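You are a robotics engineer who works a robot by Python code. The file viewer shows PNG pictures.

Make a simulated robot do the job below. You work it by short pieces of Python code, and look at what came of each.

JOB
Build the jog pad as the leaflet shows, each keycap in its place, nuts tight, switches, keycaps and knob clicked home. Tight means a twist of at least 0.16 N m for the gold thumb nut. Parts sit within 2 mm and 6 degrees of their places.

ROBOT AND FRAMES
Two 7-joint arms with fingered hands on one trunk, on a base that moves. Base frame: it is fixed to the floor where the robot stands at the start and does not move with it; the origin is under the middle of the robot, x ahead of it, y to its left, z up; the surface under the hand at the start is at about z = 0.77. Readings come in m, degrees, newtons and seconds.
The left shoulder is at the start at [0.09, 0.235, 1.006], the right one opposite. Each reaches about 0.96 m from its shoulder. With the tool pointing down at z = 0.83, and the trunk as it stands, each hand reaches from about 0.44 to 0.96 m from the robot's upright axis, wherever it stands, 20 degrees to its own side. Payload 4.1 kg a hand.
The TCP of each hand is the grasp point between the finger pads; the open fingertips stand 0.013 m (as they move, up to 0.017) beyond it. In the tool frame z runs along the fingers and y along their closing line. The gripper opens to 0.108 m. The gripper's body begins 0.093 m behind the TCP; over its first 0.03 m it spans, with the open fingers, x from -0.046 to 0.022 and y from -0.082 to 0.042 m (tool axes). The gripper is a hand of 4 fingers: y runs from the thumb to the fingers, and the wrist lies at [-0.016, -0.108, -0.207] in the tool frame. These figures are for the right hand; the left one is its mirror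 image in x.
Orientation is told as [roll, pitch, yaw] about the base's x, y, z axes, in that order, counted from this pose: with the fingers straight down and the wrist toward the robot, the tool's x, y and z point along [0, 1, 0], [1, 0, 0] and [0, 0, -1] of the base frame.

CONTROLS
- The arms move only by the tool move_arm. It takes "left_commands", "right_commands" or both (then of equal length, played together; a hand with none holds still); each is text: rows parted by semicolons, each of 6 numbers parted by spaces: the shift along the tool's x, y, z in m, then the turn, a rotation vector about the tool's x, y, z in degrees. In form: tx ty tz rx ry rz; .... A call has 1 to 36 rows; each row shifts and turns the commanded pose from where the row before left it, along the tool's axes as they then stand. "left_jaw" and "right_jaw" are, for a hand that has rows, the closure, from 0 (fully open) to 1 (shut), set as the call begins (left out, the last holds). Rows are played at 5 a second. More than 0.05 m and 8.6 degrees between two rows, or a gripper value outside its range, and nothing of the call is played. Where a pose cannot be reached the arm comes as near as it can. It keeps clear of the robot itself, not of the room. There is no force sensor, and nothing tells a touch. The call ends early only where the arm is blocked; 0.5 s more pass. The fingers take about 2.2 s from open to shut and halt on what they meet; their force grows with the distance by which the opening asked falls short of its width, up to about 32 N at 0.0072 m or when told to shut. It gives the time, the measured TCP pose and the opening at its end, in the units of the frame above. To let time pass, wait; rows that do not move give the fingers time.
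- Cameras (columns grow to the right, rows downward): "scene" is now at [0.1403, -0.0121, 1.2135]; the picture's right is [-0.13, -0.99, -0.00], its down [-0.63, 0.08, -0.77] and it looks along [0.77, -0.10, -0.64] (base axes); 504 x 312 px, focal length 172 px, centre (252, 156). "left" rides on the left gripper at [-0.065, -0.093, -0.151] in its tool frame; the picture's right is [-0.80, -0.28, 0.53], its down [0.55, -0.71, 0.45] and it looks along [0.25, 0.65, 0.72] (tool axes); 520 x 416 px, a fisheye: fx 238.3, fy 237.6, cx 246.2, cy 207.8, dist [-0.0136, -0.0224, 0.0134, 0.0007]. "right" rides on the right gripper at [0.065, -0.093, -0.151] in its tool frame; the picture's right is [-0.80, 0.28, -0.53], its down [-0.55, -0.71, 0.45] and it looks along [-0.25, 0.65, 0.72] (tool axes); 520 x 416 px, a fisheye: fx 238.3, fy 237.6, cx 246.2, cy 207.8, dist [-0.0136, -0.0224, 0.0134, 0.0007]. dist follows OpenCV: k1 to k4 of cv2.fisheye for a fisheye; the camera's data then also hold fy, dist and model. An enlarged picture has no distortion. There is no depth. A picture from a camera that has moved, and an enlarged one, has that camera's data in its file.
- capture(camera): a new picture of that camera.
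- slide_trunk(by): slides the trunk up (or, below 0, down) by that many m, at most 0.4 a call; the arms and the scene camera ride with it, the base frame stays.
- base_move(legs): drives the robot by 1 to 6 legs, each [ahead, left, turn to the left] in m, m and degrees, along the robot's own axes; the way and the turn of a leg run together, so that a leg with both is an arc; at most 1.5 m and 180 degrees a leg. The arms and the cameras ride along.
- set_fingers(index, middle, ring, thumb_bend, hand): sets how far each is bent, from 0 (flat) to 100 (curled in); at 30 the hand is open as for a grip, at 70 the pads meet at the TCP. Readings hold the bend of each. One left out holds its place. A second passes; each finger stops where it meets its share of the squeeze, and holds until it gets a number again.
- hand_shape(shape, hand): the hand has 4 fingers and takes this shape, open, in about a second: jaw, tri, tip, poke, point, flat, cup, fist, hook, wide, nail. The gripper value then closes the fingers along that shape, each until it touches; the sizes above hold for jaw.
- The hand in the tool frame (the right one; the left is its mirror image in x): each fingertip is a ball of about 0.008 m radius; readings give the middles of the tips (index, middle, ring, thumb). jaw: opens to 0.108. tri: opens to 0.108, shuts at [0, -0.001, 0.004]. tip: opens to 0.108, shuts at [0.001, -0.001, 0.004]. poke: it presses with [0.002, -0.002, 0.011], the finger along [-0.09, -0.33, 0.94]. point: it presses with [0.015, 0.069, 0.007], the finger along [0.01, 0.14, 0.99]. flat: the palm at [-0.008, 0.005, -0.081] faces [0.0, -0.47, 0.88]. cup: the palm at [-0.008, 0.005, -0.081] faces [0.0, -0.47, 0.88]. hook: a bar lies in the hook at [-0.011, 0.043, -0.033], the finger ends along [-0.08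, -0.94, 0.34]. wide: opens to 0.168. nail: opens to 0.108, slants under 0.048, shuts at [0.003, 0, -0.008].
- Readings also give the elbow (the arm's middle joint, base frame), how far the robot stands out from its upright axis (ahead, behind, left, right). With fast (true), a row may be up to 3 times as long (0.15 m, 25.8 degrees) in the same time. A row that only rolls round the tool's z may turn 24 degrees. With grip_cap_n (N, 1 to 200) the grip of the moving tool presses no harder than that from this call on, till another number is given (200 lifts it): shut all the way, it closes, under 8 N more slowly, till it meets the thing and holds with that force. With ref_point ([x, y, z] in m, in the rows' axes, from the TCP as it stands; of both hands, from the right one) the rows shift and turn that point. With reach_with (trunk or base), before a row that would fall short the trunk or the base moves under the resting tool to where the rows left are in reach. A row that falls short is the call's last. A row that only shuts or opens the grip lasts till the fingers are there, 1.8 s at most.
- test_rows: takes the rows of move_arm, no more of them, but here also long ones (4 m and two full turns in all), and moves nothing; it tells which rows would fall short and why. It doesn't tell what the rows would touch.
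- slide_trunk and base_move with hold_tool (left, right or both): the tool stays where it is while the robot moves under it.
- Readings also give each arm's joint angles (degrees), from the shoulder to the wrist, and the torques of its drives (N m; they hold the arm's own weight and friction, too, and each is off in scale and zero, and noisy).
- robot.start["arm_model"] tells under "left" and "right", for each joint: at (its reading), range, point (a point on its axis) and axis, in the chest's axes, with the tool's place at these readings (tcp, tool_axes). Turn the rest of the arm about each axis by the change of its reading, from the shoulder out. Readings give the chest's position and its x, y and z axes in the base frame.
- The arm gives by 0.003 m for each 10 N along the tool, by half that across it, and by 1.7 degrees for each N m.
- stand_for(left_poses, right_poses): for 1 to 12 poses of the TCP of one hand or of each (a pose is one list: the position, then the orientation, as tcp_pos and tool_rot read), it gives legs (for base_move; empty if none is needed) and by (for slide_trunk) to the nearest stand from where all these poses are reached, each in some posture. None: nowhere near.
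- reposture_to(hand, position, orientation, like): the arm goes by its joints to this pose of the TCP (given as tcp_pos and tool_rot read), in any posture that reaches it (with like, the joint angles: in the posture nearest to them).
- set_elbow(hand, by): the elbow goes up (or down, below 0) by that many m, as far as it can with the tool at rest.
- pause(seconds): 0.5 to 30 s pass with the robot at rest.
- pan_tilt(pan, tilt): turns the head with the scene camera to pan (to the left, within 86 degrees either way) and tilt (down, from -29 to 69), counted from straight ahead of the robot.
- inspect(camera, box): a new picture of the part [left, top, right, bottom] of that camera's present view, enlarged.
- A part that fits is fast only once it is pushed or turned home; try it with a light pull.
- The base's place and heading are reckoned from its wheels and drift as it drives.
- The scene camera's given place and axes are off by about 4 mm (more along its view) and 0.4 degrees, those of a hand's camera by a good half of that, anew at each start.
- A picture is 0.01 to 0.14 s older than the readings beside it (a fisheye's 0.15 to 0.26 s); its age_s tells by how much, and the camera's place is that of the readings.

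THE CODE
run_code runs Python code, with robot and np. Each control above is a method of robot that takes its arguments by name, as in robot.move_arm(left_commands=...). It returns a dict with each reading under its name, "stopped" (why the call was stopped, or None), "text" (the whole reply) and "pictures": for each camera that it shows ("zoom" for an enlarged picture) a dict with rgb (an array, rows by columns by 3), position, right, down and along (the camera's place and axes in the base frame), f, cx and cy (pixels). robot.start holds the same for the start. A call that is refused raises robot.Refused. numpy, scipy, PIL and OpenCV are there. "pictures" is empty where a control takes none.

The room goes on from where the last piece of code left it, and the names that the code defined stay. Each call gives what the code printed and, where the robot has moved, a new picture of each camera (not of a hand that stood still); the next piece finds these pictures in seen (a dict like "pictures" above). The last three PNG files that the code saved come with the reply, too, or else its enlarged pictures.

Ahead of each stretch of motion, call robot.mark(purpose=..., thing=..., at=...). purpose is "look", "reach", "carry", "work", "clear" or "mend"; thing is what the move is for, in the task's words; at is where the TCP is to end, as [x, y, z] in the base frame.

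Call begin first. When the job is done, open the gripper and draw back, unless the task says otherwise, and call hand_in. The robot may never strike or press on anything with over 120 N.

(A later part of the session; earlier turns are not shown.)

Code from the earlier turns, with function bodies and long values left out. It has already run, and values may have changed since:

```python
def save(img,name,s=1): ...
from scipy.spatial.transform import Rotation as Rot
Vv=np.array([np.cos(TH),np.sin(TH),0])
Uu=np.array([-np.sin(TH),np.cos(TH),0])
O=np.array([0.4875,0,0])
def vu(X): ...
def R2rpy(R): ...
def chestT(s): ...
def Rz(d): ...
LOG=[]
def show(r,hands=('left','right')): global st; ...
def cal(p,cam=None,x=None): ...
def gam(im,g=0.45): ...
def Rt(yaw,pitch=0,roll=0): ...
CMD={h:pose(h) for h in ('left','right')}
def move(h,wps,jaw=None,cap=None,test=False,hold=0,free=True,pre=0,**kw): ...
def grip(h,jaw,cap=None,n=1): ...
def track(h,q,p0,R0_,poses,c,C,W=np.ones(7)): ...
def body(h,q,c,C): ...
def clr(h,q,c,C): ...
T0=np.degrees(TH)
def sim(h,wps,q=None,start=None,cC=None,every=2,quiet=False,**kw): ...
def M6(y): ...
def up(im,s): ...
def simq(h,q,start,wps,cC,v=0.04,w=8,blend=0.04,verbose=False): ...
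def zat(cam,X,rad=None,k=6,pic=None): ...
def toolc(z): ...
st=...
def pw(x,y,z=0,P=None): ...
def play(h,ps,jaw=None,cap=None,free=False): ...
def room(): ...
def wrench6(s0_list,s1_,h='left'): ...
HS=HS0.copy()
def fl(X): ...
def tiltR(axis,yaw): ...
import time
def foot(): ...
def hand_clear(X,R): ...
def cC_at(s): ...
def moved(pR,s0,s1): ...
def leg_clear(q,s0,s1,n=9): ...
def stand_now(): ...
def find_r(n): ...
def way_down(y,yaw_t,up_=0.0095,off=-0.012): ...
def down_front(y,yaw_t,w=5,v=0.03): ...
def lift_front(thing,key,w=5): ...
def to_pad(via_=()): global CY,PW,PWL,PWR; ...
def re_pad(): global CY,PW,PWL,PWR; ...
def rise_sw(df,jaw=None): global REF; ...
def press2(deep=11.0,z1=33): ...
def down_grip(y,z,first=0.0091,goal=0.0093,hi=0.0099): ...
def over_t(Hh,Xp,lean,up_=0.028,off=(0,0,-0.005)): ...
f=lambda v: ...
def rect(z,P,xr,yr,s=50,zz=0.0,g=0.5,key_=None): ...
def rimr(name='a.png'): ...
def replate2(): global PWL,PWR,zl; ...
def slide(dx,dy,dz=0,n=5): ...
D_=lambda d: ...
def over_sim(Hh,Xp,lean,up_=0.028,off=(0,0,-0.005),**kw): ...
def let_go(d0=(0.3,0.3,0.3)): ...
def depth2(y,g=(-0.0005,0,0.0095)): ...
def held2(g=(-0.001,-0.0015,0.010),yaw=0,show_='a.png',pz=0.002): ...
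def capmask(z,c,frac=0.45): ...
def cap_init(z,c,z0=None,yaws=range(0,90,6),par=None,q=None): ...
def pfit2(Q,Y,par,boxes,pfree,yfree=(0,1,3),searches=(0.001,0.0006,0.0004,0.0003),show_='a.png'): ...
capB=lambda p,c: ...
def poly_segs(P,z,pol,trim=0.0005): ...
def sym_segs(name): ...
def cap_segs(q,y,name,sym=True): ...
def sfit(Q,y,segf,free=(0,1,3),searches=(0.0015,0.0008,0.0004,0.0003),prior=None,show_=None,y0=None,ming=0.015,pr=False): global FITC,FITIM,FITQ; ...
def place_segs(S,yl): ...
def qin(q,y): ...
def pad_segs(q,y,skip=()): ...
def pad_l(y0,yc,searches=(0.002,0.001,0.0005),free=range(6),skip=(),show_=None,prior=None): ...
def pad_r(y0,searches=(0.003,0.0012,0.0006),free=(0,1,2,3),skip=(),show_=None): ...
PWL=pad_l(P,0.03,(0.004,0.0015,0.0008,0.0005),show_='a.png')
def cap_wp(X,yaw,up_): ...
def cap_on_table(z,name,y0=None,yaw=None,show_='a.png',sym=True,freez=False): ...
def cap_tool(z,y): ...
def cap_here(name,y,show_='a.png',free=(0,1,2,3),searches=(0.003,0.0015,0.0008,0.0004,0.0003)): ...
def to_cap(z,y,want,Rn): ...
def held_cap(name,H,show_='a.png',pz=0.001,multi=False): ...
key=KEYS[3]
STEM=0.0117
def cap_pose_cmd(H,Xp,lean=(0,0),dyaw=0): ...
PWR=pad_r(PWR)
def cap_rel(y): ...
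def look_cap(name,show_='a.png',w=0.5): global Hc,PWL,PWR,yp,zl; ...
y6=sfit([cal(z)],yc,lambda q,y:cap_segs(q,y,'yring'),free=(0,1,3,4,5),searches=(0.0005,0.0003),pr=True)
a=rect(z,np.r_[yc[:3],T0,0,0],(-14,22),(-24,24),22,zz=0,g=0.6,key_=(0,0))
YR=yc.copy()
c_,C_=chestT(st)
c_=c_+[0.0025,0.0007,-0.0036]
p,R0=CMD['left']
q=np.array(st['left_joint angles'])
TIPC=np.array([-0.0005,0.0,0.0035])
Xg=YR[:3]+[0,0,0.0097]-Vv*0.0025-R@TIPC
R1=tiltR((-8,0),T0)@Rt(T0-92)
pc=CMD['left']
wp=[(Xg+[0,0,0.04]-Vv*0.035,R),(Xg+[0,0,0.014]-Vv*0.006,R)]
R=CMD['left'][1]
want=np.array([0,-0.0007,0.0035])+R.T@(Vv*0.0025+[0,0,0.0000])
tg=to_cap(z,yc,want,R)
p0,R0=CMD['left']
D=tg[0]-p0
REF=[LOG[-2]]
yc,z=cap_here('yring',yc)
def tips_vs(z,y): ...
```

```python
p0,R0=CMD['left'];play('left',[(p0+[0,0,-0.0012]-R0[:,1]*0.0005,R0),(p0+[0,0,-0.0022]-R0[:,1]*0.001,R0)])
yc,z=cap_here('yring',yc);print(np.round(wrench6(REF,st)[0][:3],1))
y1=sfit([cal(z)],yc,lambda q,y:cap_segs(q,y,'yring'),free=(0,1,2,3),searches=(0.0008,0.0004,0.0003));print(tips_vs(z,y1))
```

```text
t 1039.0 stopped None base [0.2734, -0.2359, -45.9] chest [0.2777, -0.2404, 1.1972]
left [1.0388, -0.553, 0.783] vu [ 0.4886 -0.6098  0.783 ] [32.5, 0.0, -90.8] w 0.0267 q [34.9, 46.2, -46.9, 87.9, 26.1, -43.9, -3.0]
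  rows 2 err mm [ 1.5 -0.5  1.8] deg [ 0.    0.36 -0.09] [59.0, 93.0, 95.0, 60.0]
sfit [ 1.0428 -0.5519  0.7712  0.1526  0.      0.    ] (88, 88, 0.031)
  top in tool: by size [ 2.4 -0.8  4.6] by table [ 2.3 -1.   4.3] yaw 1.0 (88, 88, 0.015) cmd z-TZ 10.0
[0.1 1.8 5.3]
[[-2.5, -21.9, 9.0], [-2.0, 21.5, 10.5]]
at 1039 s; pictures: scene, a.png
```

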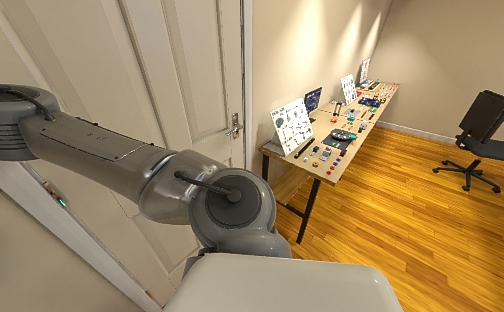

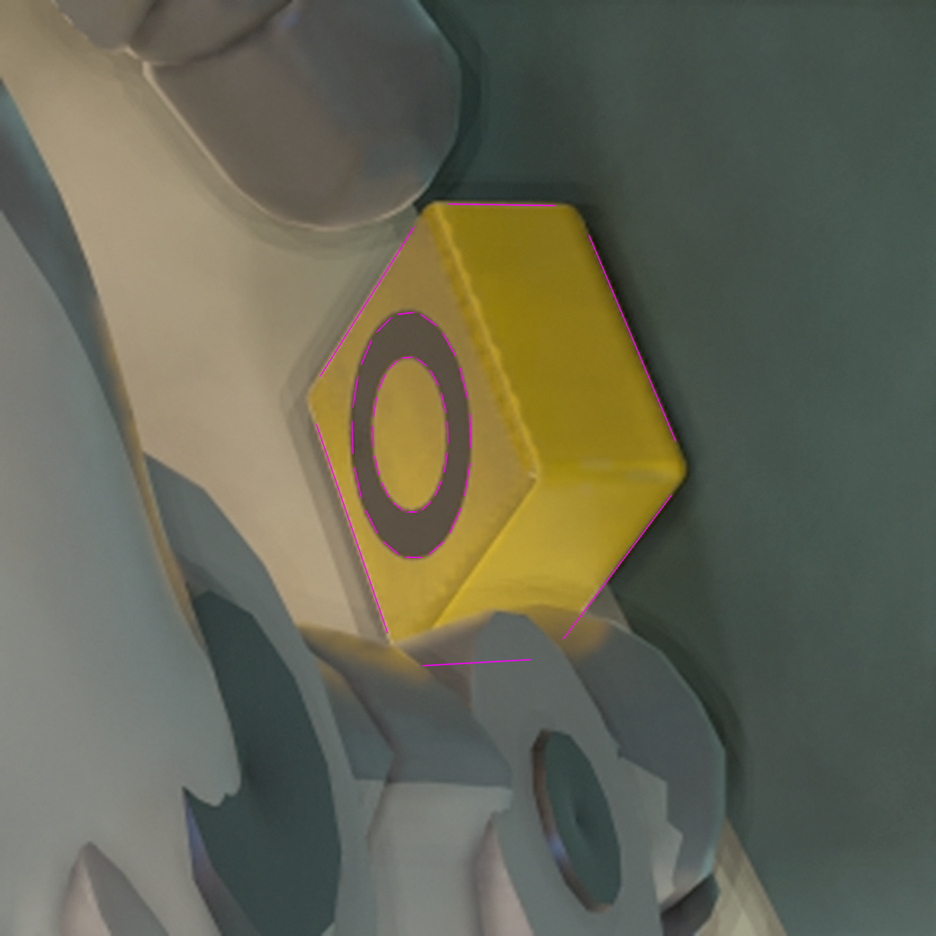

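```python
Hc=cap_tool(z,y1)[:2]; p0,R0=CMD['left']
play('left',[(p0+[0,0,0.0006],R0)]);grip('left',1.0,5);yc,Hc,z=held_cap('yring',Hc,multi=True);print(tips_vs(z,yc),vu(yc[:3]),np.round(wrench6(REF,st)[0][:3],1),st['left_bend'])
```

```text
t 1039.3 stopped None base [0.2733, -0.2359, -45.9] chest [0.2775, -0.2404, 1.1972]
left [1.0387, -0.553, 0.7829] vu [ 0.4885 -0.6098  0.7829] [32.6, 0.0, -90.8] w 0.0267 q [34.9, 46.2, -46.9, 87.8, 26.1, -43.8, -3.0]
  rows 1 err mm [ 1.4 -0.5  1.1] deg [ 0.    0.26 -0.09] [59.0, 93.0, 95.0, 60.0]
t 1040.6 stopped None base [0.2734, -0.2359, -45.9] chest [0.278, -0.2412, 1.1974]
left [1.0393, -0.5537, 0.7843] vu [ 0.489  -0.6105  0.7843] [32.6, -0.1, -90.8] w 0.0101 q [34.9, 46.2, -46.8, 87.9, 26.0, -43.8, -3.0]
   [63.0, 95.0, 97.0, 65.0] [[-0.0009, 0.014, 0.0044], [0.0089, -0.0036, -0.0555], [0.0267, -0.0074, -0.0629], [0.0005, -0.0156, 0.0029]]
  top in tool [ 1.9 -1.4  4.9] yaw 0.4 axis in tool [31.1 -0.4] (69, 63, 0.014) tips [[-0.9, 14.0, 4.4], [0.5, -15.6, 2.9]]
[[-2.7, -15.4, 8.7], [-2.1, 14.2, 10.9]] [ 0.4926 -0.6089  0.7711] [-1.6 -0.3  4.7] [63.0, 95.0, 97.0, 65.0]
at 1041 s; pictures: scene, left, a.png
```

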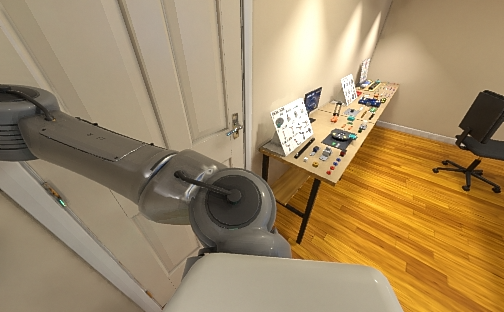

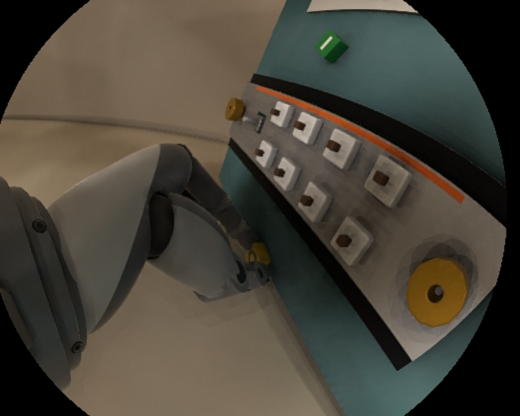

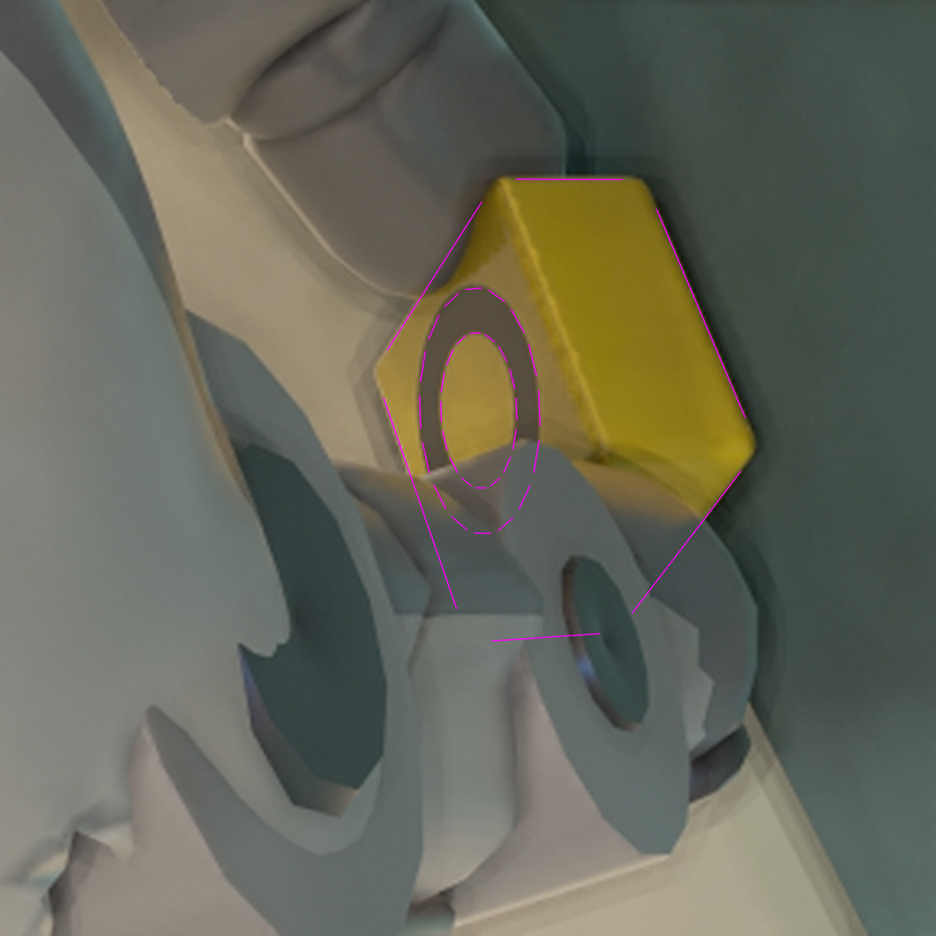

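```python
p0,R0=CMD['left'];play('left',[(p0-Vv*a+[0,0,b],R0) for a,b in ((0.002,0.0007),(0.006,0.001),(0.012,0.001),(0.018,0.001),(0.024,0.001),(0.028,0.0008),(0.030,0.0005))])
yc,Hc,z=held_cap('yring',Hc,multi=True);print(tips_vs(z,yc),vu(yc[:3]),np.round(wrench6(REF,st)[0][:3],1),st['left_bend'],np.degrees(M6(yc)[:2,2]))
```

```text
t 1042.5 stopped None base [0.2734, -0.2359, -45.9] chest [0.2782, -0.2411, 1.1974]
left [1.0087, -0.555, 0.7833] vu [ 0.4585 -0.6081  0.7833] [32.7, 0.0, -90.8] w 0.0102 q [33.0, 45.2, -46.5, 92.4, 21.9, -47.4, 0.0]
  rows 7 err mm [1.1 1.1 1. ] deg [ 0.    0.16 -0.09] [64.0, 97.0, 99.0, 66.0]
  top in tool [ 1.7 -1.6  4.6] yaw -0.1 axis in tool [30.9 -0.5] (72, 64, 0.027) tips [[0.5, 13.8, 5.5], [0.0, -16.1, 4.2]]
[[-0.5, -15.4, 8.3], [-1.7, 14.5, 9.4]] [ 0.4629 -0.607   0.7702] [-2.6  1.4  3.8] [64.0, 97.0, 99.0, 66.0] [-0.0218  0.35  ]
at 1043 s; pictures: scene, left, a.png
```

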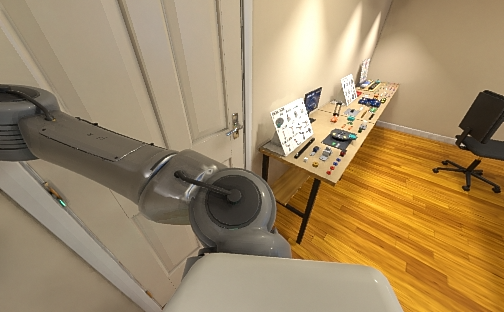

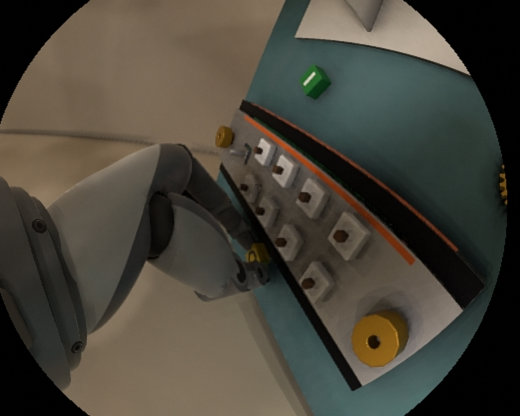

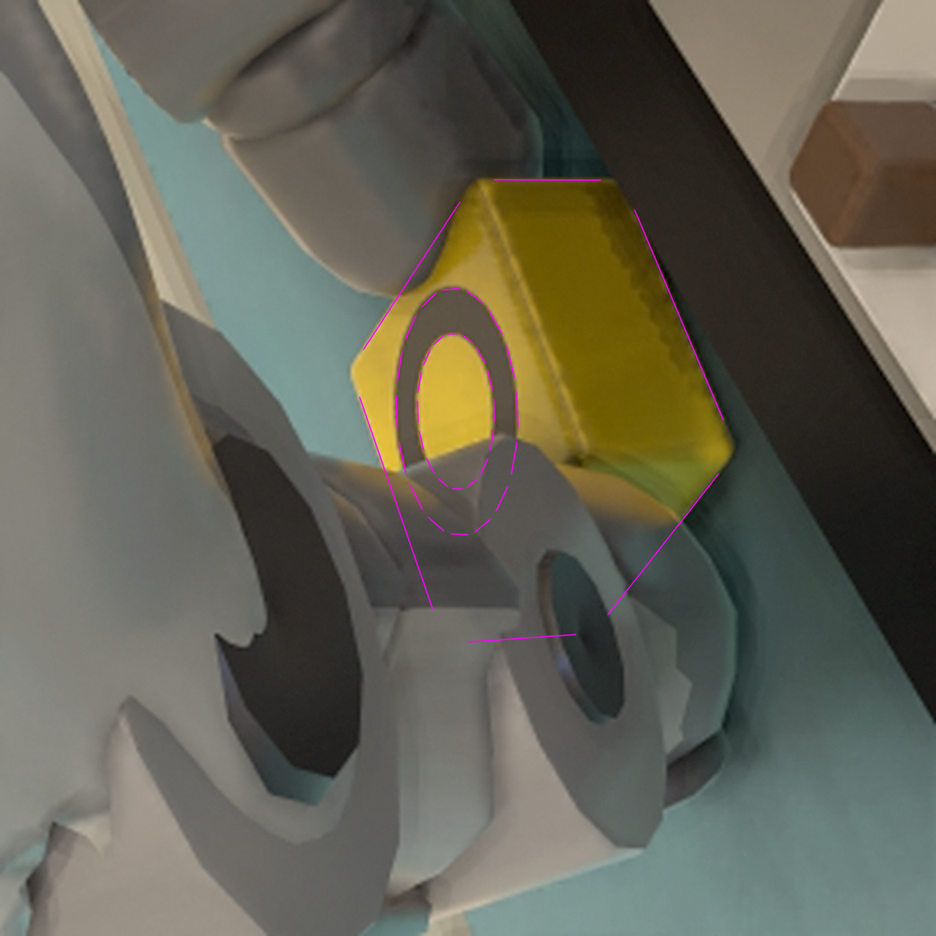

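```python
P_={c:robot.capture(camera=c)['pictures'][c] for c in ('left','right','scene')}
ims=[up(gam(P_[c]['rgb'],0.8),2) for c in ('left','right')]
save(np.hstack(ims),'a.png')
z=zat('left',yc[:3]+[0,0,0.005],k=5);save(up(gam(z['rgb'],0.8),2),'b.png')
z=zat('right',yc[:3]+[0,0,0.005],k=6);save(up(gam(z['rgb'],0.8),2),'c.png')
print(st['text'])
print(yc,Hc,vu(yc[:3]),key,room())
```

```text
clock: 1042.5
left_tcp_pos: [1.0087, -0.555, 0.7833]
left_tool_rot: [32.7, 0.0, -90.8]
left_width: 0.0102
left_shape: tip
left_bend: [64.0, 97.0, 99.0, 66.0]
left_fingertips: [[0.0005, 0.0138, 0.0055], [0.0092, -0.0039, -0.0581], [0.0272, -0.0074, -0.0673], [0.0, -0.0161, 0.0042]]
left_joint angles: [33.0, 45.2, -46.5, 92.4, 21.9, -47.4, 0.0]
left_joint torques: [18.65, 7.82, 6.2, 5.38, -0.41, 0.66, 0.28]
left_elbow: [0.8147, -0.1161, 0.9785]
right_tcp_pos: [0.7074, -0.6252, 1.1153]
right_tool_rot: [1.1, 18.6, -28.9]
right_width: 0.071
right_shape: jaw
right_bend: [43.0, 44.0, 43.0, 44.0]
right_fingertips: [[0.0091, 0.0445, 0.0038], [-0.0097, 0.0432, 0.0041], [-0.0282, 0.0441, 0.0006], [-0.0043, -0.0436, 0.0029]]
right_joint angles: [97.1, 38.0, -69.1, 107.7, 86.4, -86.6, 74.1]
right_joint torques: [22.17, 6.94, 8.88, -2.19, -1.24, 0.11, 0.01]
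right_elbow: [0.3626, -0.7901, 1.3078]
left joints allow a turn about the tool's z of: [210.0, -190.0]
trunk travel left (down, up): [-0.704, 0.236]
robot x, y, heading: [0.2734, -0.2359, -45.9]
stands out: [0.773, 0.289, 0.559, 0.375]
chest position: [0.2782, -0.2411, 1.1974]
chest axes: [[0.6956, -0.7184, -0.0041], [0.7184, 0.6956, -0.001], [0.0036, -0.0023, 1.0]]
head pan, tilt: [-86.0, 35.1]
[ 1.0129 -0.5533  0.7702 -0.7157 -0.0262 -0.3497] (array([ 0.0017, -0.0016,  0.0046]), array([[ 0.8422, -0.004 ,  0.5391],
       [ 0.0011, -1.    , -0.0093],
       [ 0.5391,  0.0084, -0.8422]])) [ 0.4629 -0.607   0.7702] (0.015, -0.03) (0.035, 'back')
at 1043 s; pictures: b.png, c.png
```

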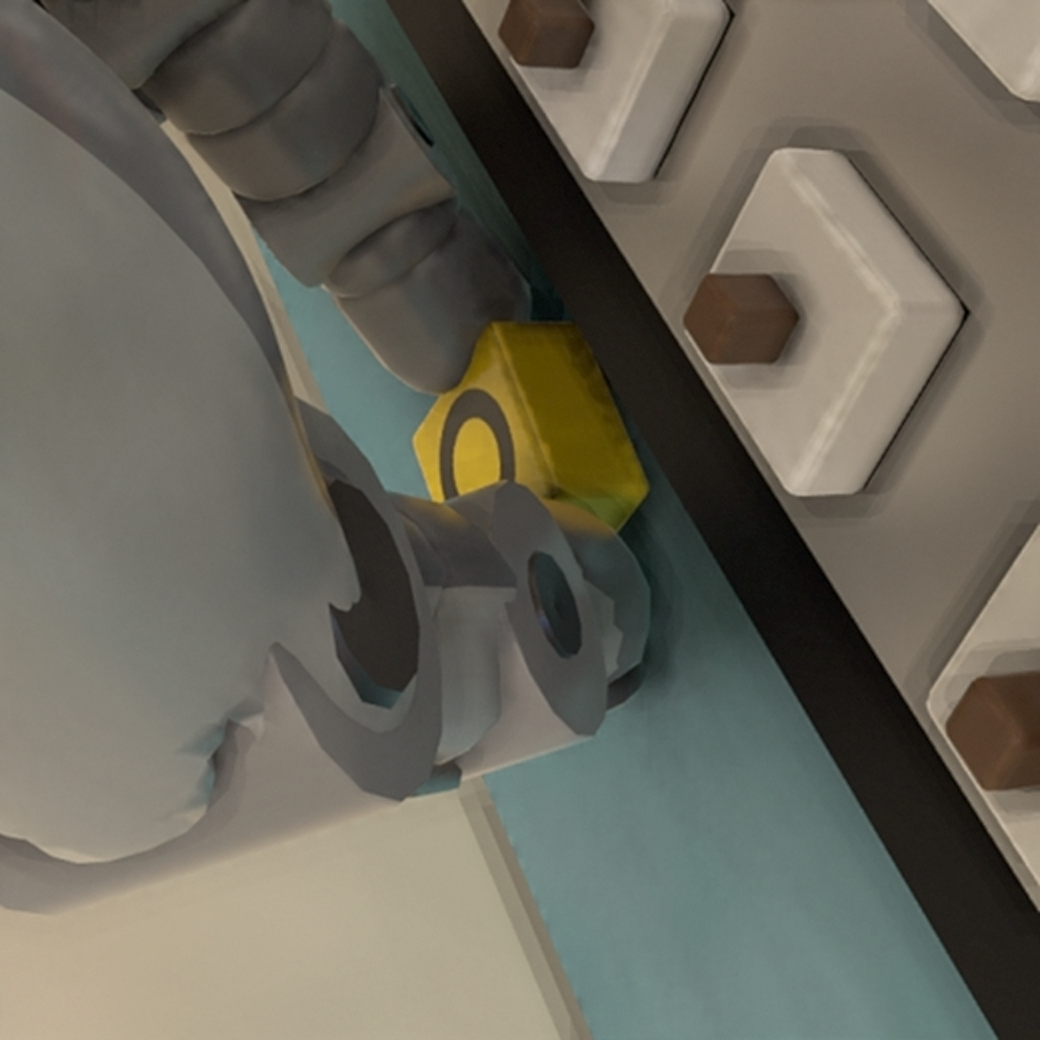

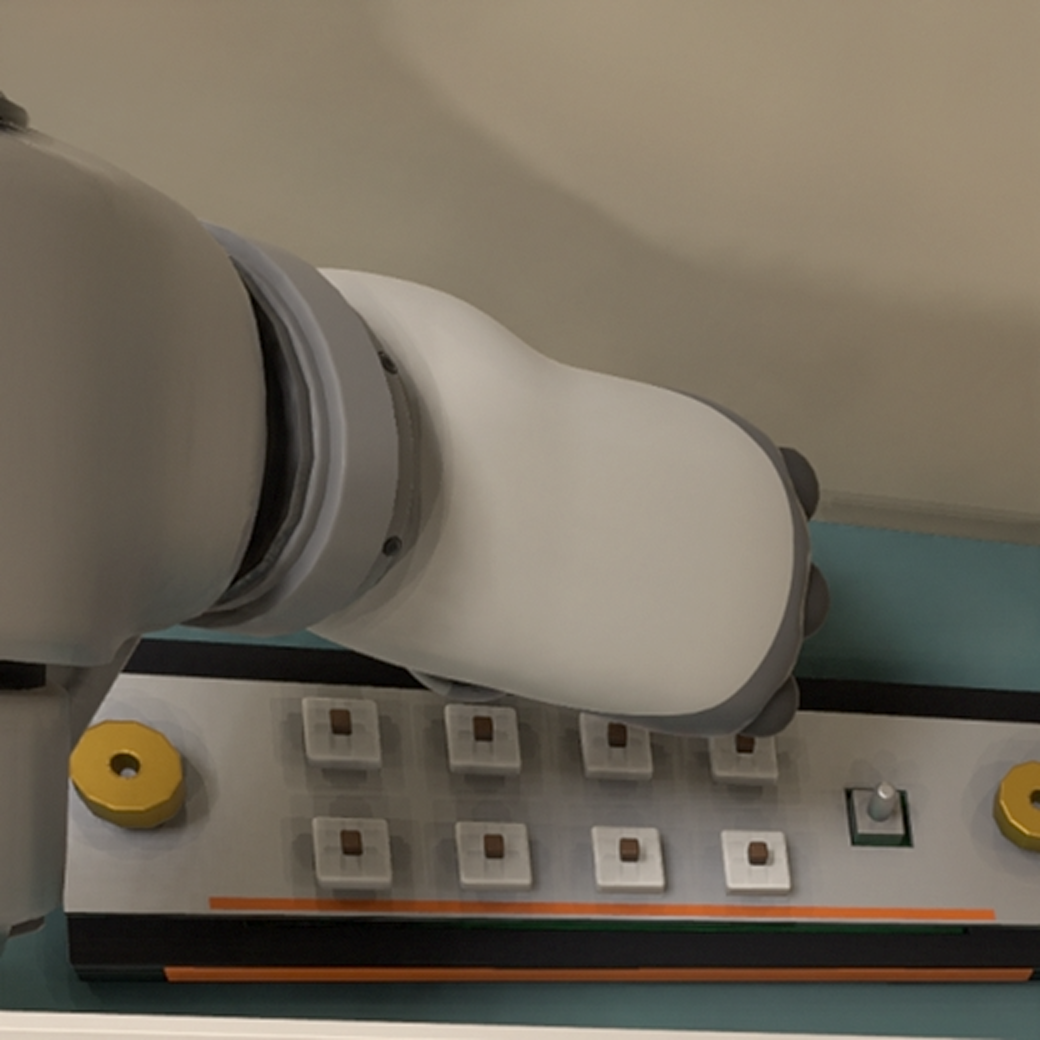

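```python
p0,R0=CMD['left'];tips=np.array(st['left_fingertips']);mid=p0+R0@((tips[0]+tips[3])/2)
print(vu(mid),HS)
c_,C_=chestT(st);c_=c_+[0.0025,0.0007,-0.0036]
ax=R0[:,1]
for a in (0,10,15,20,25,32.6):
    D=Rot.from_rotvec(ax*np.radians(a)).as_matrix()
    for s in (1,-1):
        D=Rot.from_rotvec(ax*np.radians(a*s)).as_matrix();R=D@R0
        if abs(R[2,2])>=abs(R0[2,2])-1e-6: break
    p=mid+D@(p0-mid)
    H=HS.copy();H[:,0]*=-1;W=p+H[:,:3]@R.T;vv=(W-O)@Vv+H[:,3]
    print(a,s,np.round(R2rpy(R),1),'max v %.4f'%vv.max(),int(vv.argmax()),'z',round(W[vv.argmax(),2],3))
```

```text
[ 0.4602 -0.6084  0.7784] [[ 0.     0.    -0.     0.012]
 [ 0.     0.045 -0.035  0.014]
 [-0.02   0.045 -0.055  0.014]
 [-0.035  0.04  -0.06   0.014]
 [ 0.    -0.035 -0.04   0.016]
 [-0.013  0.015 -0.085  0.035]
 [-0.013 -0.02  -0.11   0.036]
 [-0.016 -0.055 -0.14   0.036]
 [-0.016 -0.08  -0.17   0.037]
 [ 0.068 -0.098 -0.158  0.024]]
0 1 [ 32.9   0.  -90.7] max v 0.4692 0 z 0.782
10 -1 [ 22.9  -0.  -90.7] max v 0.4755 3 z 0.852
15 -1 [ 17.9   0.  -90.7] max v 0.4818 3 z 0.851
20 -1 [ 12.9   0.  -90.7] max v 0.4880 3 z 0.849
25 -1 [  7.9   0.  -90.7] max v 0.4994 8 z 0.954
32.6 -1 [  0.3   0.  -90.7] max v 0.5225 8 z 0.953
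at 1043 s; pictures: none, as the robot has not moved
```

```python
p0,R0=CMD['left'];tips=np.array(st['left_fingertips']);mid=p0+R0@((tips[0]+tips[3])/2);ax=R0[:,1]
ps=[]
for a,dz in ((0,0.5),(0,1.0),(4,1.2),(9,1.2),(14,1.2),(18,1.2),(21,1.2)):
    D=Rot.from_rotvec(-ax*np.radians(a)).as_matrix();ps.append((mid+D@(p0-mid)+[0,0,dz/1000],D@R0))
o=track('left',np.array(st['left_joint angles']),p0,R0,ps,c_,C_)
for qq,e in o[-3:]: print(np.round(qq).astype(int),clr('left',qq,c_,C_),e)
if min(clr('left',o[-1][0],c_,C_))[0]>0.008:
    robot.mark(purpose='mend',thing='yellow ring keycap',at=fl(ps[-1][0]))
    play('left',ps,jaw=0.78,cap=5)
    yc,z=cap_here('yring',yc);print(tips_vs(z,yc),vu(yc[:3]),np.round(wrench6(REF,st)[0][:3],1),room())
```

```text
[ 38  48 -47  89  45 -48  -5] ((0.077, 'leaf'), (0.042, 'back'), (0.026, 'back')) 1.1004296273640914e-05
[ 40  48 -47  88  51 -48  -8] ((0.075, 'leaf'), (0.029, 'back'), (0.021, 'back')) 2.4117398424259636e-06
[ 41  49 -47  86  57 -48 -10] ((0.073, 'leaf'), (0.02, 'back'), (0.018, 'back')) 1.018972624619863e-06
t 1045.2 stopped None base [0.2734, -0.2359, -45.9] chest [0.2778, -0.241, 1.1951]
left [1.0103, -0.5574, 0.784] vu [ 0.4598 -0.6107  0.784 ] [11.8, -0.2, -90.9] w 0.0247 q [40.4, 49.0, -46.5, 86.1, 57.2, -47.6, -10.8]
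  rows 7 err mm [ 1.1 -1.2 -0.3] deg [-0.2   0.07 -0.19] [61.0, 93.0, 95.0, 62.0]
sfit [ 1.0136 -0.5536  0.7712 -3.5556  0.      0.    ] (83, 78, 0.049)
  top in tool: by size [ 2.2 -1.8  3.8] by table [ 1.9 -2.2  3.1] yaw -2.8 (83, 80, 0.019) cmd z-TZ 13.1
[[-1.0, -21.6, 8.8], [-2.0, 18.6, 9.8]] [ 0.4637 -0.6076  0.7709] [ 0.   0.5 -0.3] (0.015, 'back')
at 1045 s; pictures: scene, left, a.png
```

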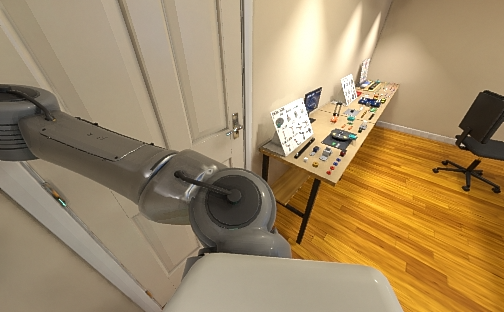

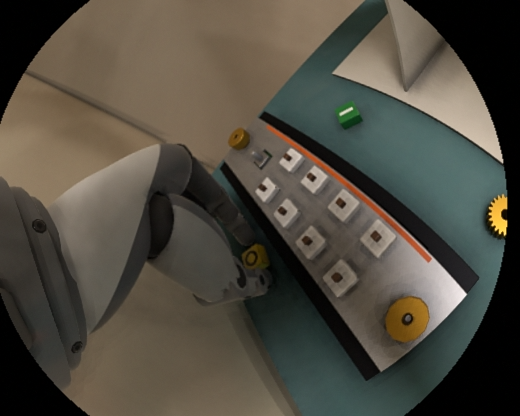

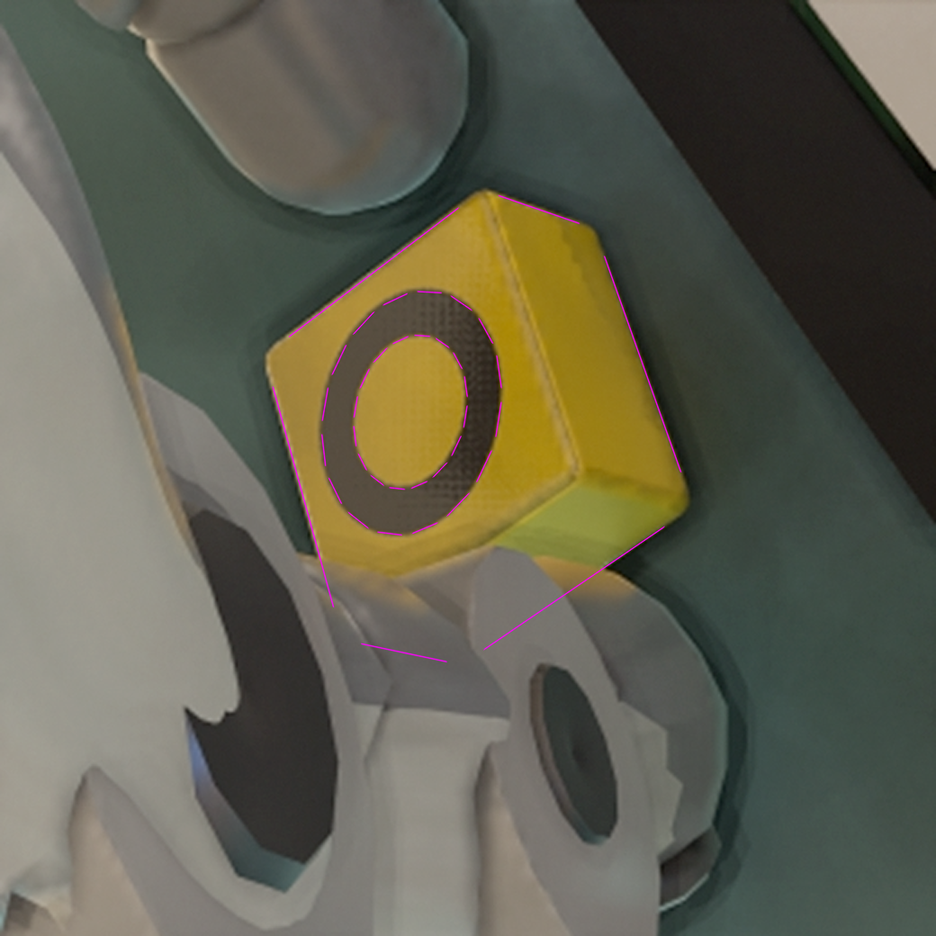

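```python
Rn=Rz(-2.5)@CMD['left'][1]
pt,Rt_=toolc(z);pc_,Rc_=CMD['left'];Ra=Rn@Rc_.T@Rt_
tm=np.array([0.0003,-0.0012,0.0048]) # mid of tips, closed on a cap
goal=yc[:3]+[0,0,0.0078]
pn=pc_+(goal-Ra@tm)-pt
print(np.round((pn-pc_)*1000,1))
o=track('left',np.array(st['left_joint angles']),pc_,Rc_,[(pn,Rn)],c_,C_);print(clr('left',o[-1][0],c_,C_))
play('left',[((pc_+pn)/2,Rz(-1.25)@Rc_),(pn,Rn)])
print(np.round(wrench6(REF,st)[0][:3],1))
yc,z=cap_here('yring',yc);print(tips_vs(z,yc))
grip('left',1.0,5);print(np.round(wrench6(REF,st)[0][:3],1))
yc,z=cap_here('yring',yc);print(tips_vs(z,yc),room())
```

```text
[ 1.4  0.8 -0.5]
((0.074, 'leaf'), (0.015, 'back'), (0.014, 'back'))
t 1046.0 stopped None base [0.2734, -0.2359, -45.9] chest [0.2777, -0.241, 1.1951]
left [1.0124, -0.5549, 0.7845] vu [ 0.4622 -0.6085  0.7845] [12.0, 0.3, -92.9] w 0.0247 q [41.0, 49.3, -46.9, 85.3, 59.7, -47.5, -14.2]
  rows 2 err mm [1.8 0.5 0.7] deg [ 0.29 -0.15  0.31] [61.0, 93.0, 95.0, 62.0]
[0.2 0.3 0.6]
sfit [ 1.0124 -0.5532  0.7712 -3.7773  0.      0.    ] (84, 82, 0.036)
  top in tool: by size [ 0.8 -1.2  3.3] by table [ 0.6 -1.4  2.9] yaw -1.1 (84, 83, 0.017) cmd z-TZ 12.6
[[-0.3, -20.9, 8.5], [-0.4, 19.0, 10.0]]
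t 1046.7 stopped None base [0.2734, -0.2359, -45.9] chest [0.2775, -0.2408, 1.1951]
left [1.0125, -0.5536, 0.784] vu [ 0.4625 -0.6072  0.784 ] [12.0, 0.3, -92.9] w 0.0116 q [41.1, 49.3, -46.9, 85.4, 59.7, -47.6, -14.2]
   [63.0, 93.0, 95.0, 67.0] [[0.0005, 0.0168, 0.0054], [0.0091, -0.0052, -0.0509], [0.0269, -0.0076, -0.0605], [-0.0001, -0.015, 0.0037]]
[-0.6  0.7  1.1]
sfit [ 1.0137 -0.5542  0.7712 -3.5192  0.      0.    ] (76, 69, 0.037)
  top in tool: by size [ 0.3 -0.4  3.5] by table [ 0.4 -0.3  3.7] yaw -0.5 (76, 68, 0.035) cmd z-TZ 12.6
[[0.7, -17.1, 8.0], [-0.6, 14.7, 9.7]] (0.012, 'back')
at 1047 s; pictures: scene, left, a.png
```

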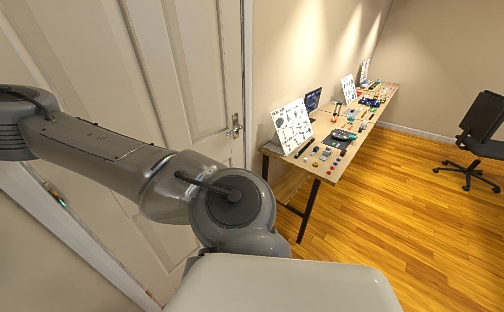

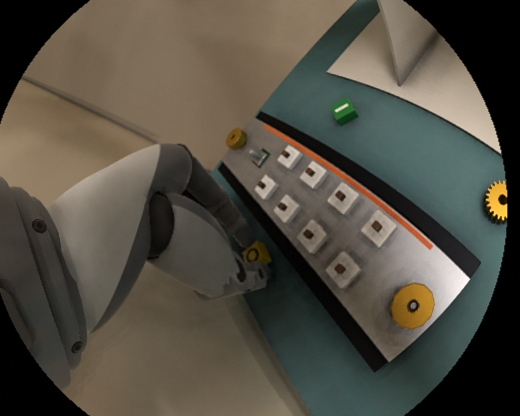

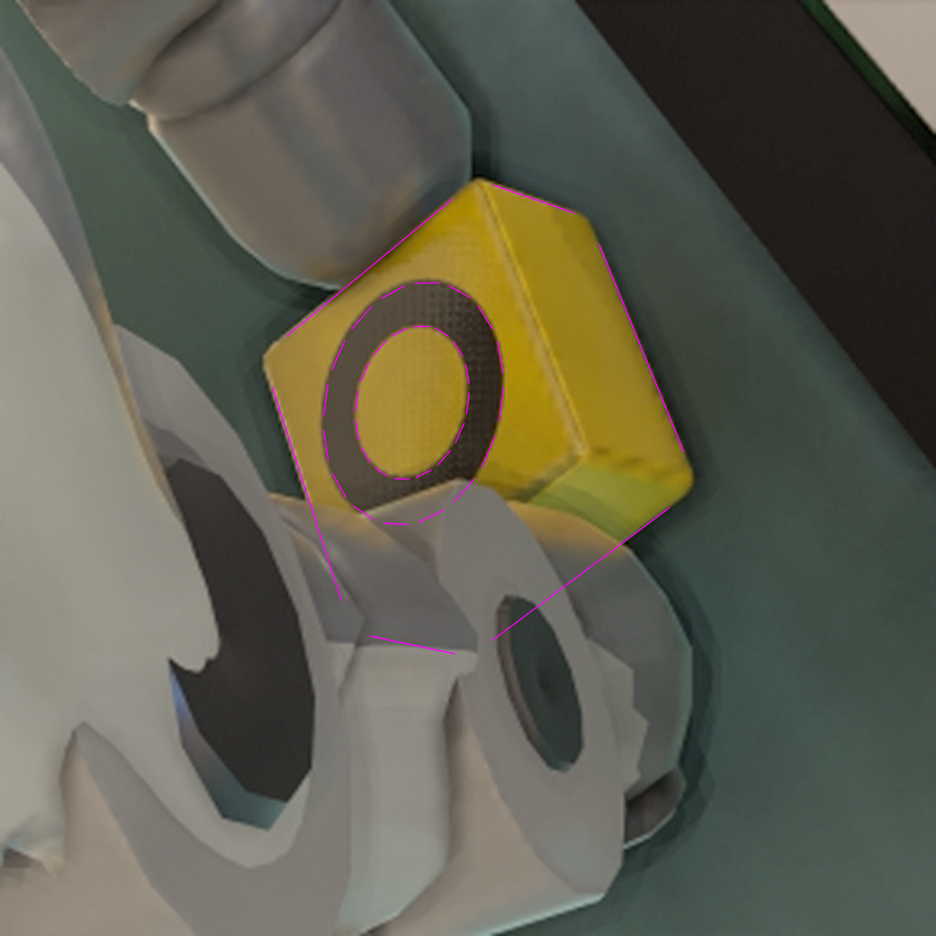

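```python
grip('left',1.0,5,n=2);print(np.round(wrench6(REF,st)[0][:3],1))
yc,z=cap_here('yring',yc);print(tips_vs(z,yc),room())
```

```text
t 1047.6 stopped None base [0.2734, -0.2359, -45.9] chest [0.2776, -0.2409, 1.1951]
left [1.0125, -0.5538, 0.7839] vu [ 0.4624 -0.6074  0.7839] [12.0, 0.2, -92.9] w 0.0116 q [41.0, 49.3, -46.9, 85.4, 59.7, -47.5, -14.2]
   [63.0, 98.0, 99.0, 66.0] [[-0.0017, 0.0164, 0.0051], [0.009, -0.004, -0.0587], [0.0263, -0.007, -0.0666], [-0.0001, -0.015, 0.0037]]
[-0.1  0.2  1.9]
sfit [ 1.0133 -0.5544  0.7712 -3.337   0.      0.    ] (63, 58, 0.037)
  top in tool: by size [ 0.2 -0.2  3.7] by table [ 0.1 -0.3  3.4] yaw -0.4 (63, 58, 0.029) cmd z-TZ 12.6
[[-1.3, -16.7, 8.0], [-0.3, 14.7, 9.8]] (0.012, 'back')
at 1048 s; pictures: scene, a.png
```

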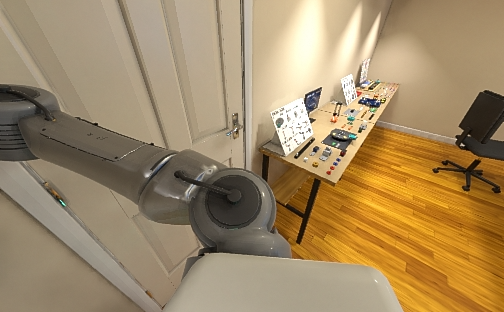

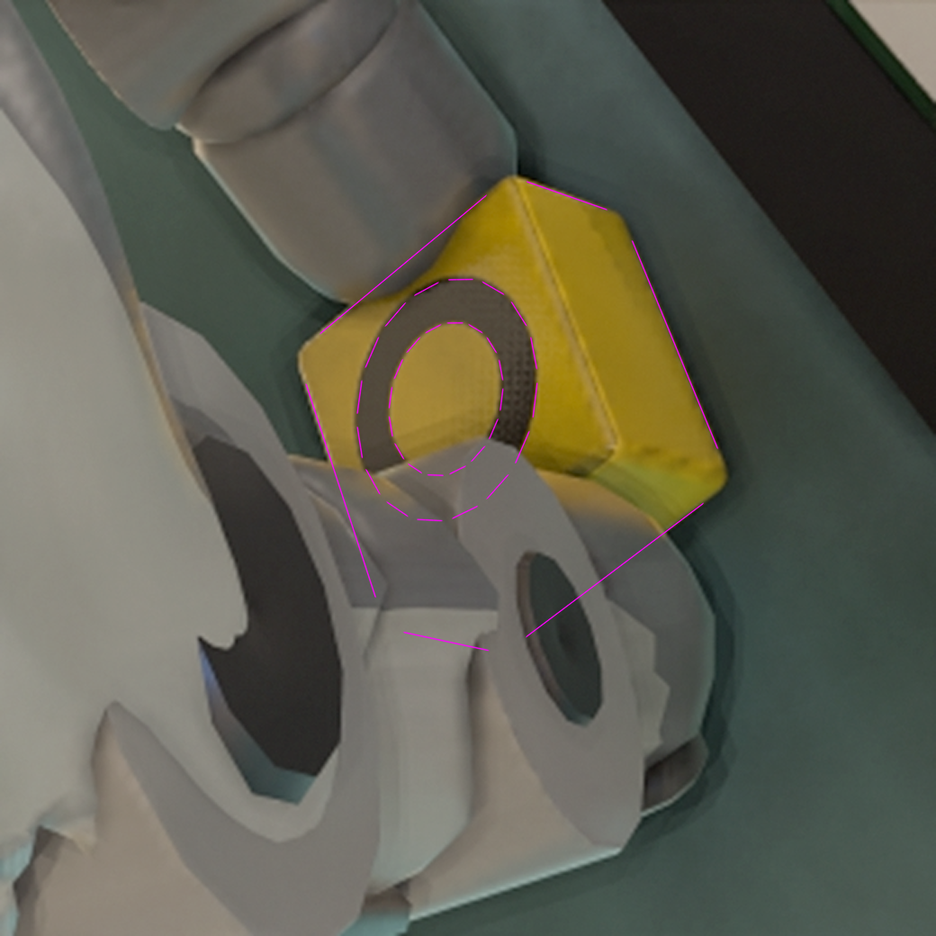

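```python
Hc=cap_tool(z,yc)[:2]
p0,R0=CMD['left']
robot.mark(purpose='carry',thing='yellow ring keycap',at=fl(pw(*key,0.03)))
play('left',[(p0+[0,0,d/1000]-Vv*d/6000,R0) for d in (1.5,3.5,6)])
print(np.round(wrench6(REF,st)[0][:3],1))
y_,H2,z=held_cap('yring',Hc,multi=True);print(tips_vs(z,y_),np.round(y_,4))
```

```text
t 1048.7 stopped None base [0.2734, -0.2359, -45.9] chest [0.2778, -0.241, 1.1951]
left [1.0114, -0.5548, 0.7902] vu [ 0.4612 -0.6083  0.7902] [12.0, 0.3, -92.9] w 0.0139 q [41.2, 49.7, -46.7, 86.3, 59.6, -48.1, -13.6]
  rows 3 err mm [1.8 0.7 0.4] deg [ 0.29 -0.15  0.31] [63.0, 98.0, 99.0, 66.0]
[0.6 1.2 0.8]
  top in tool [-0.   0.5  3.2] yaw 2.0 axis in tool [11.2  5.5] (73, 64, 0.022) tips [[-1.2, 15.5, 4.3], [-0.1, -13.6, 3.3]]
[[-1.5, -15.0, 10.0], [0.4, 14.0, 8.4]] [ 1.0117 -0.554   0.7761 -0.808  -0.9174  5.7558]
at 1049 s; pictures: scene, left, a.png
```

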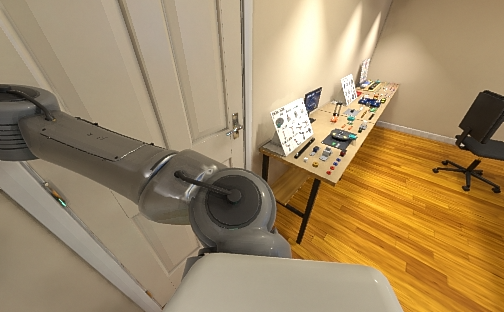

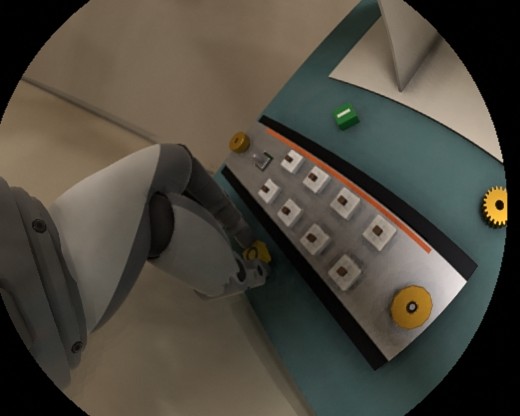

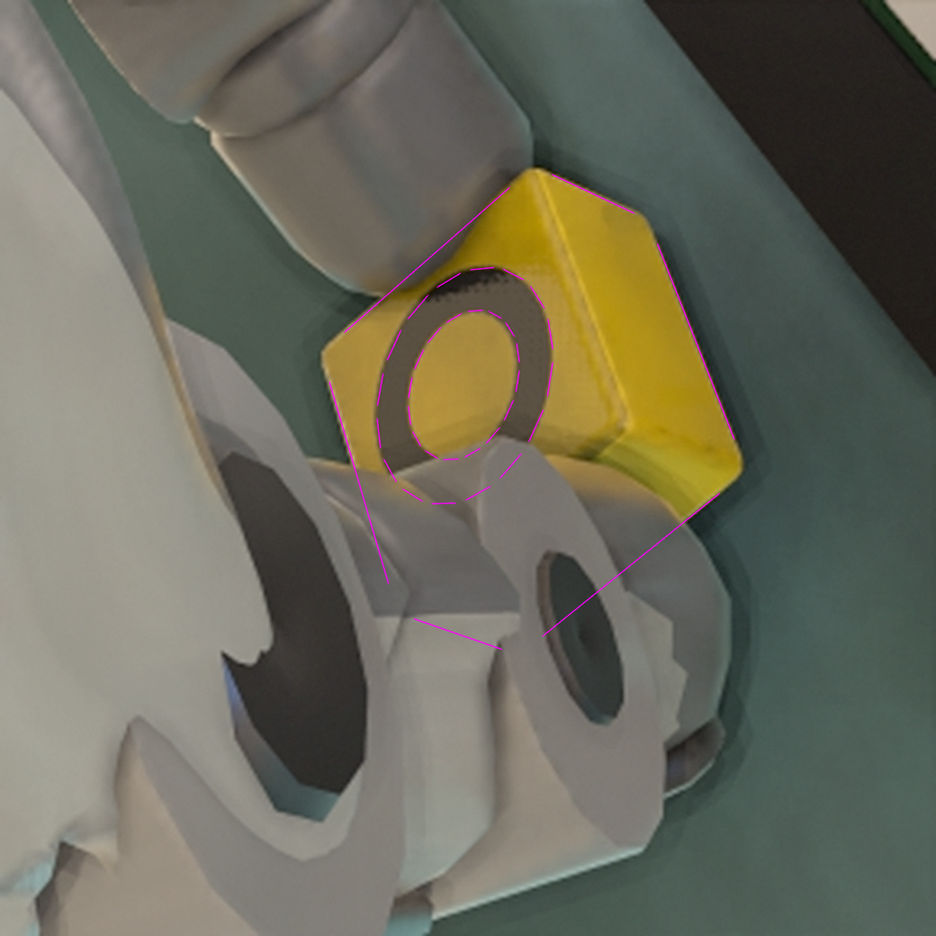

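```python
for i in range(2):
    time.sleep(1.2);r=robot.capture(camera='left');st.update({k:v for k,v in r.items() if k!='pictures'});print(r.get('clock'))
    y_,H2,z=held_cap('yring',H2);print(tips_vs(z,y_),np.round(y_,4))
```

```text
None
  top in tool [-0.   0.5  3.2] yaw 2.0 axis in tool [11.2  5.6] (72, 65, 0.024) tips [[-1.2, 15.5, 4.3], [-0.1, -13.6, 3.3]]
[[-1.4, -15.1, 10.0], [0.5, 14.0, 8.4]] [ 1.0117 -0.5539  0.7762 -0.7928 -0.9319  5.8621]
None
  top in tool [-0.1  0.5  3.2] yaw 2.0 axis in tool [11.2  5.6] (72, 65, 0.024) tips [[-1.2, 15.5, 4.3], [-0.1, -13.6, 3.3]]
[[-1.4, -15.1, 10.0], [0.5, 14.0, 8.3]] [ 1.0117 -0.5539  0.7762 -0.7812 -0.9317  5.8887]
at 1049 s; pictures: a.png
```

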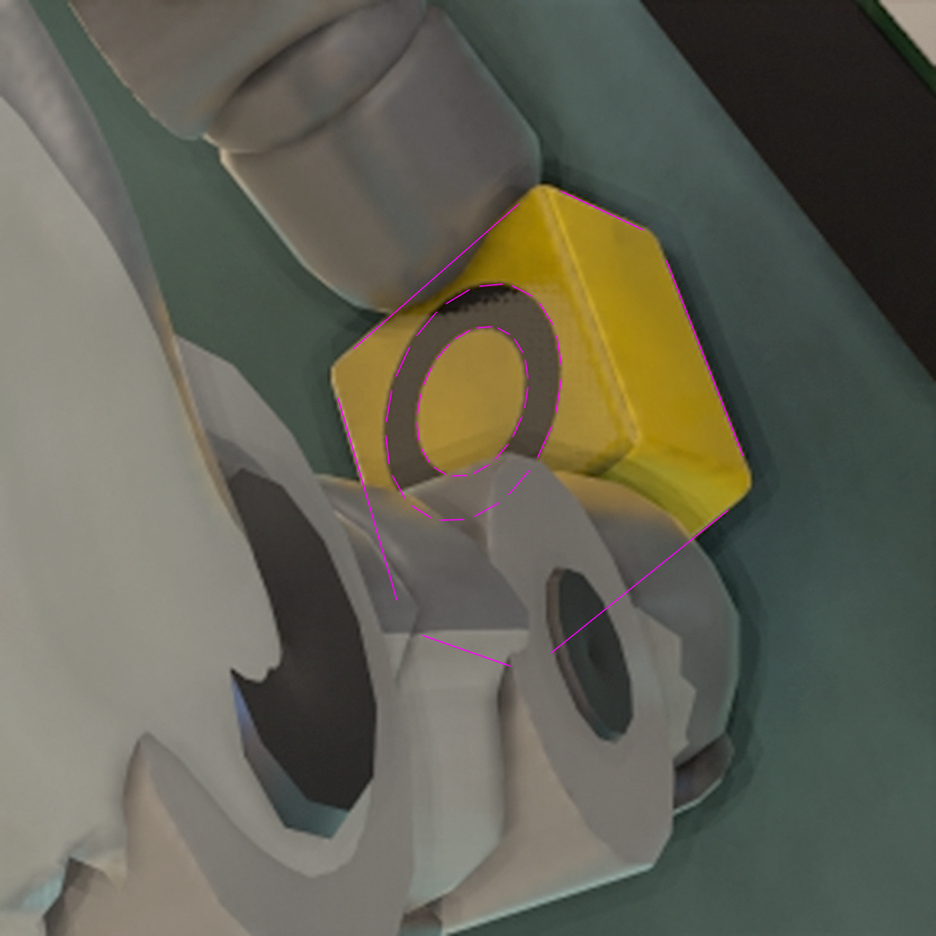

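```python
Hc=H2
PWR=pad_r(PWR,skip=(0,1,2,3));print(np.round(PWR,4),FITQ)
P=PWL.copy();P[4:]=0;PWL=pad_l(P,key[1],(0.004,0.0012,0.0006,0.0004));print(np.round(PWL,4),FITQ)
p0,R0=CMD['left'];pg,Rg=cap_pose_cmd(Hc,[*key,STEM+0.006]);print(np.round(pg,4),np.round(R2rpy(Rg),1))
wp=[(np.r_[p0[:2]-Vv[:2]*0.002,pg[2]+0.006],R0),(pg+[0,0,0.006],Rg),(pg,Rg)]
sim('left',wp,v=0.012,w=3,blend=0.008)
```

```text
[ 0.9495 -0.5619  0.7865  9.4207  0.      0.    ] (1085, 850, 0.079)
[ 0.9509 -0.5594  0.7865  9.4387  0.1802 -0.0584] (1310, 1178, 0.055)
[ 0.9692 -0.5863  0.8186] [ 11.3  -5.6 -82.6]
0 [ 0.459 -0.609  0.794] [ 42  50 -47  87  60 -49 -14] ((0.076, 'chart'), (0.016, 'back'), (0.015, 'back')) 
2 [ 0.458 -0.609  0.813] [ 43  51 -46  89  61 -50 -12] ((0.073, 'chart'), (0.017, 'back'), (0.016, 'back')) 
4 [ 0.448 -0.615  0.825] [ 42  51 -45  91  57 -51  -7] ((0.072, 'chart'), (0.029, 'back'), (0.028, 'back')) 
6 [ 0.43  -0.626  0.825] [ 40  49 -44  94  48 -51   3] ((0.067, 'leaf'), (0.053, 'back'), (0.043, 'back')) 
8 [ 0.416 -0.634  0.822] [ 38  46 -44  95  41 -52   9] ((0.056, 'leaf'), (0.073, 'back'), (0.054, 'back')) 
9 [ 0.416 -0.634  0.819] [ 38  46 -44  95  41 -52   9] ((0.057, 'leaf'), (0.073, 'back'), (0.055, 'back')) 
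rows 10 worst (0.015, 'back', 2, 0) end [ 38  46 -44  95  41 -52   9]
at 1049 s; pictures: 6042_zoom.png, 6043_zoom.png, 6044_zoom.png
```

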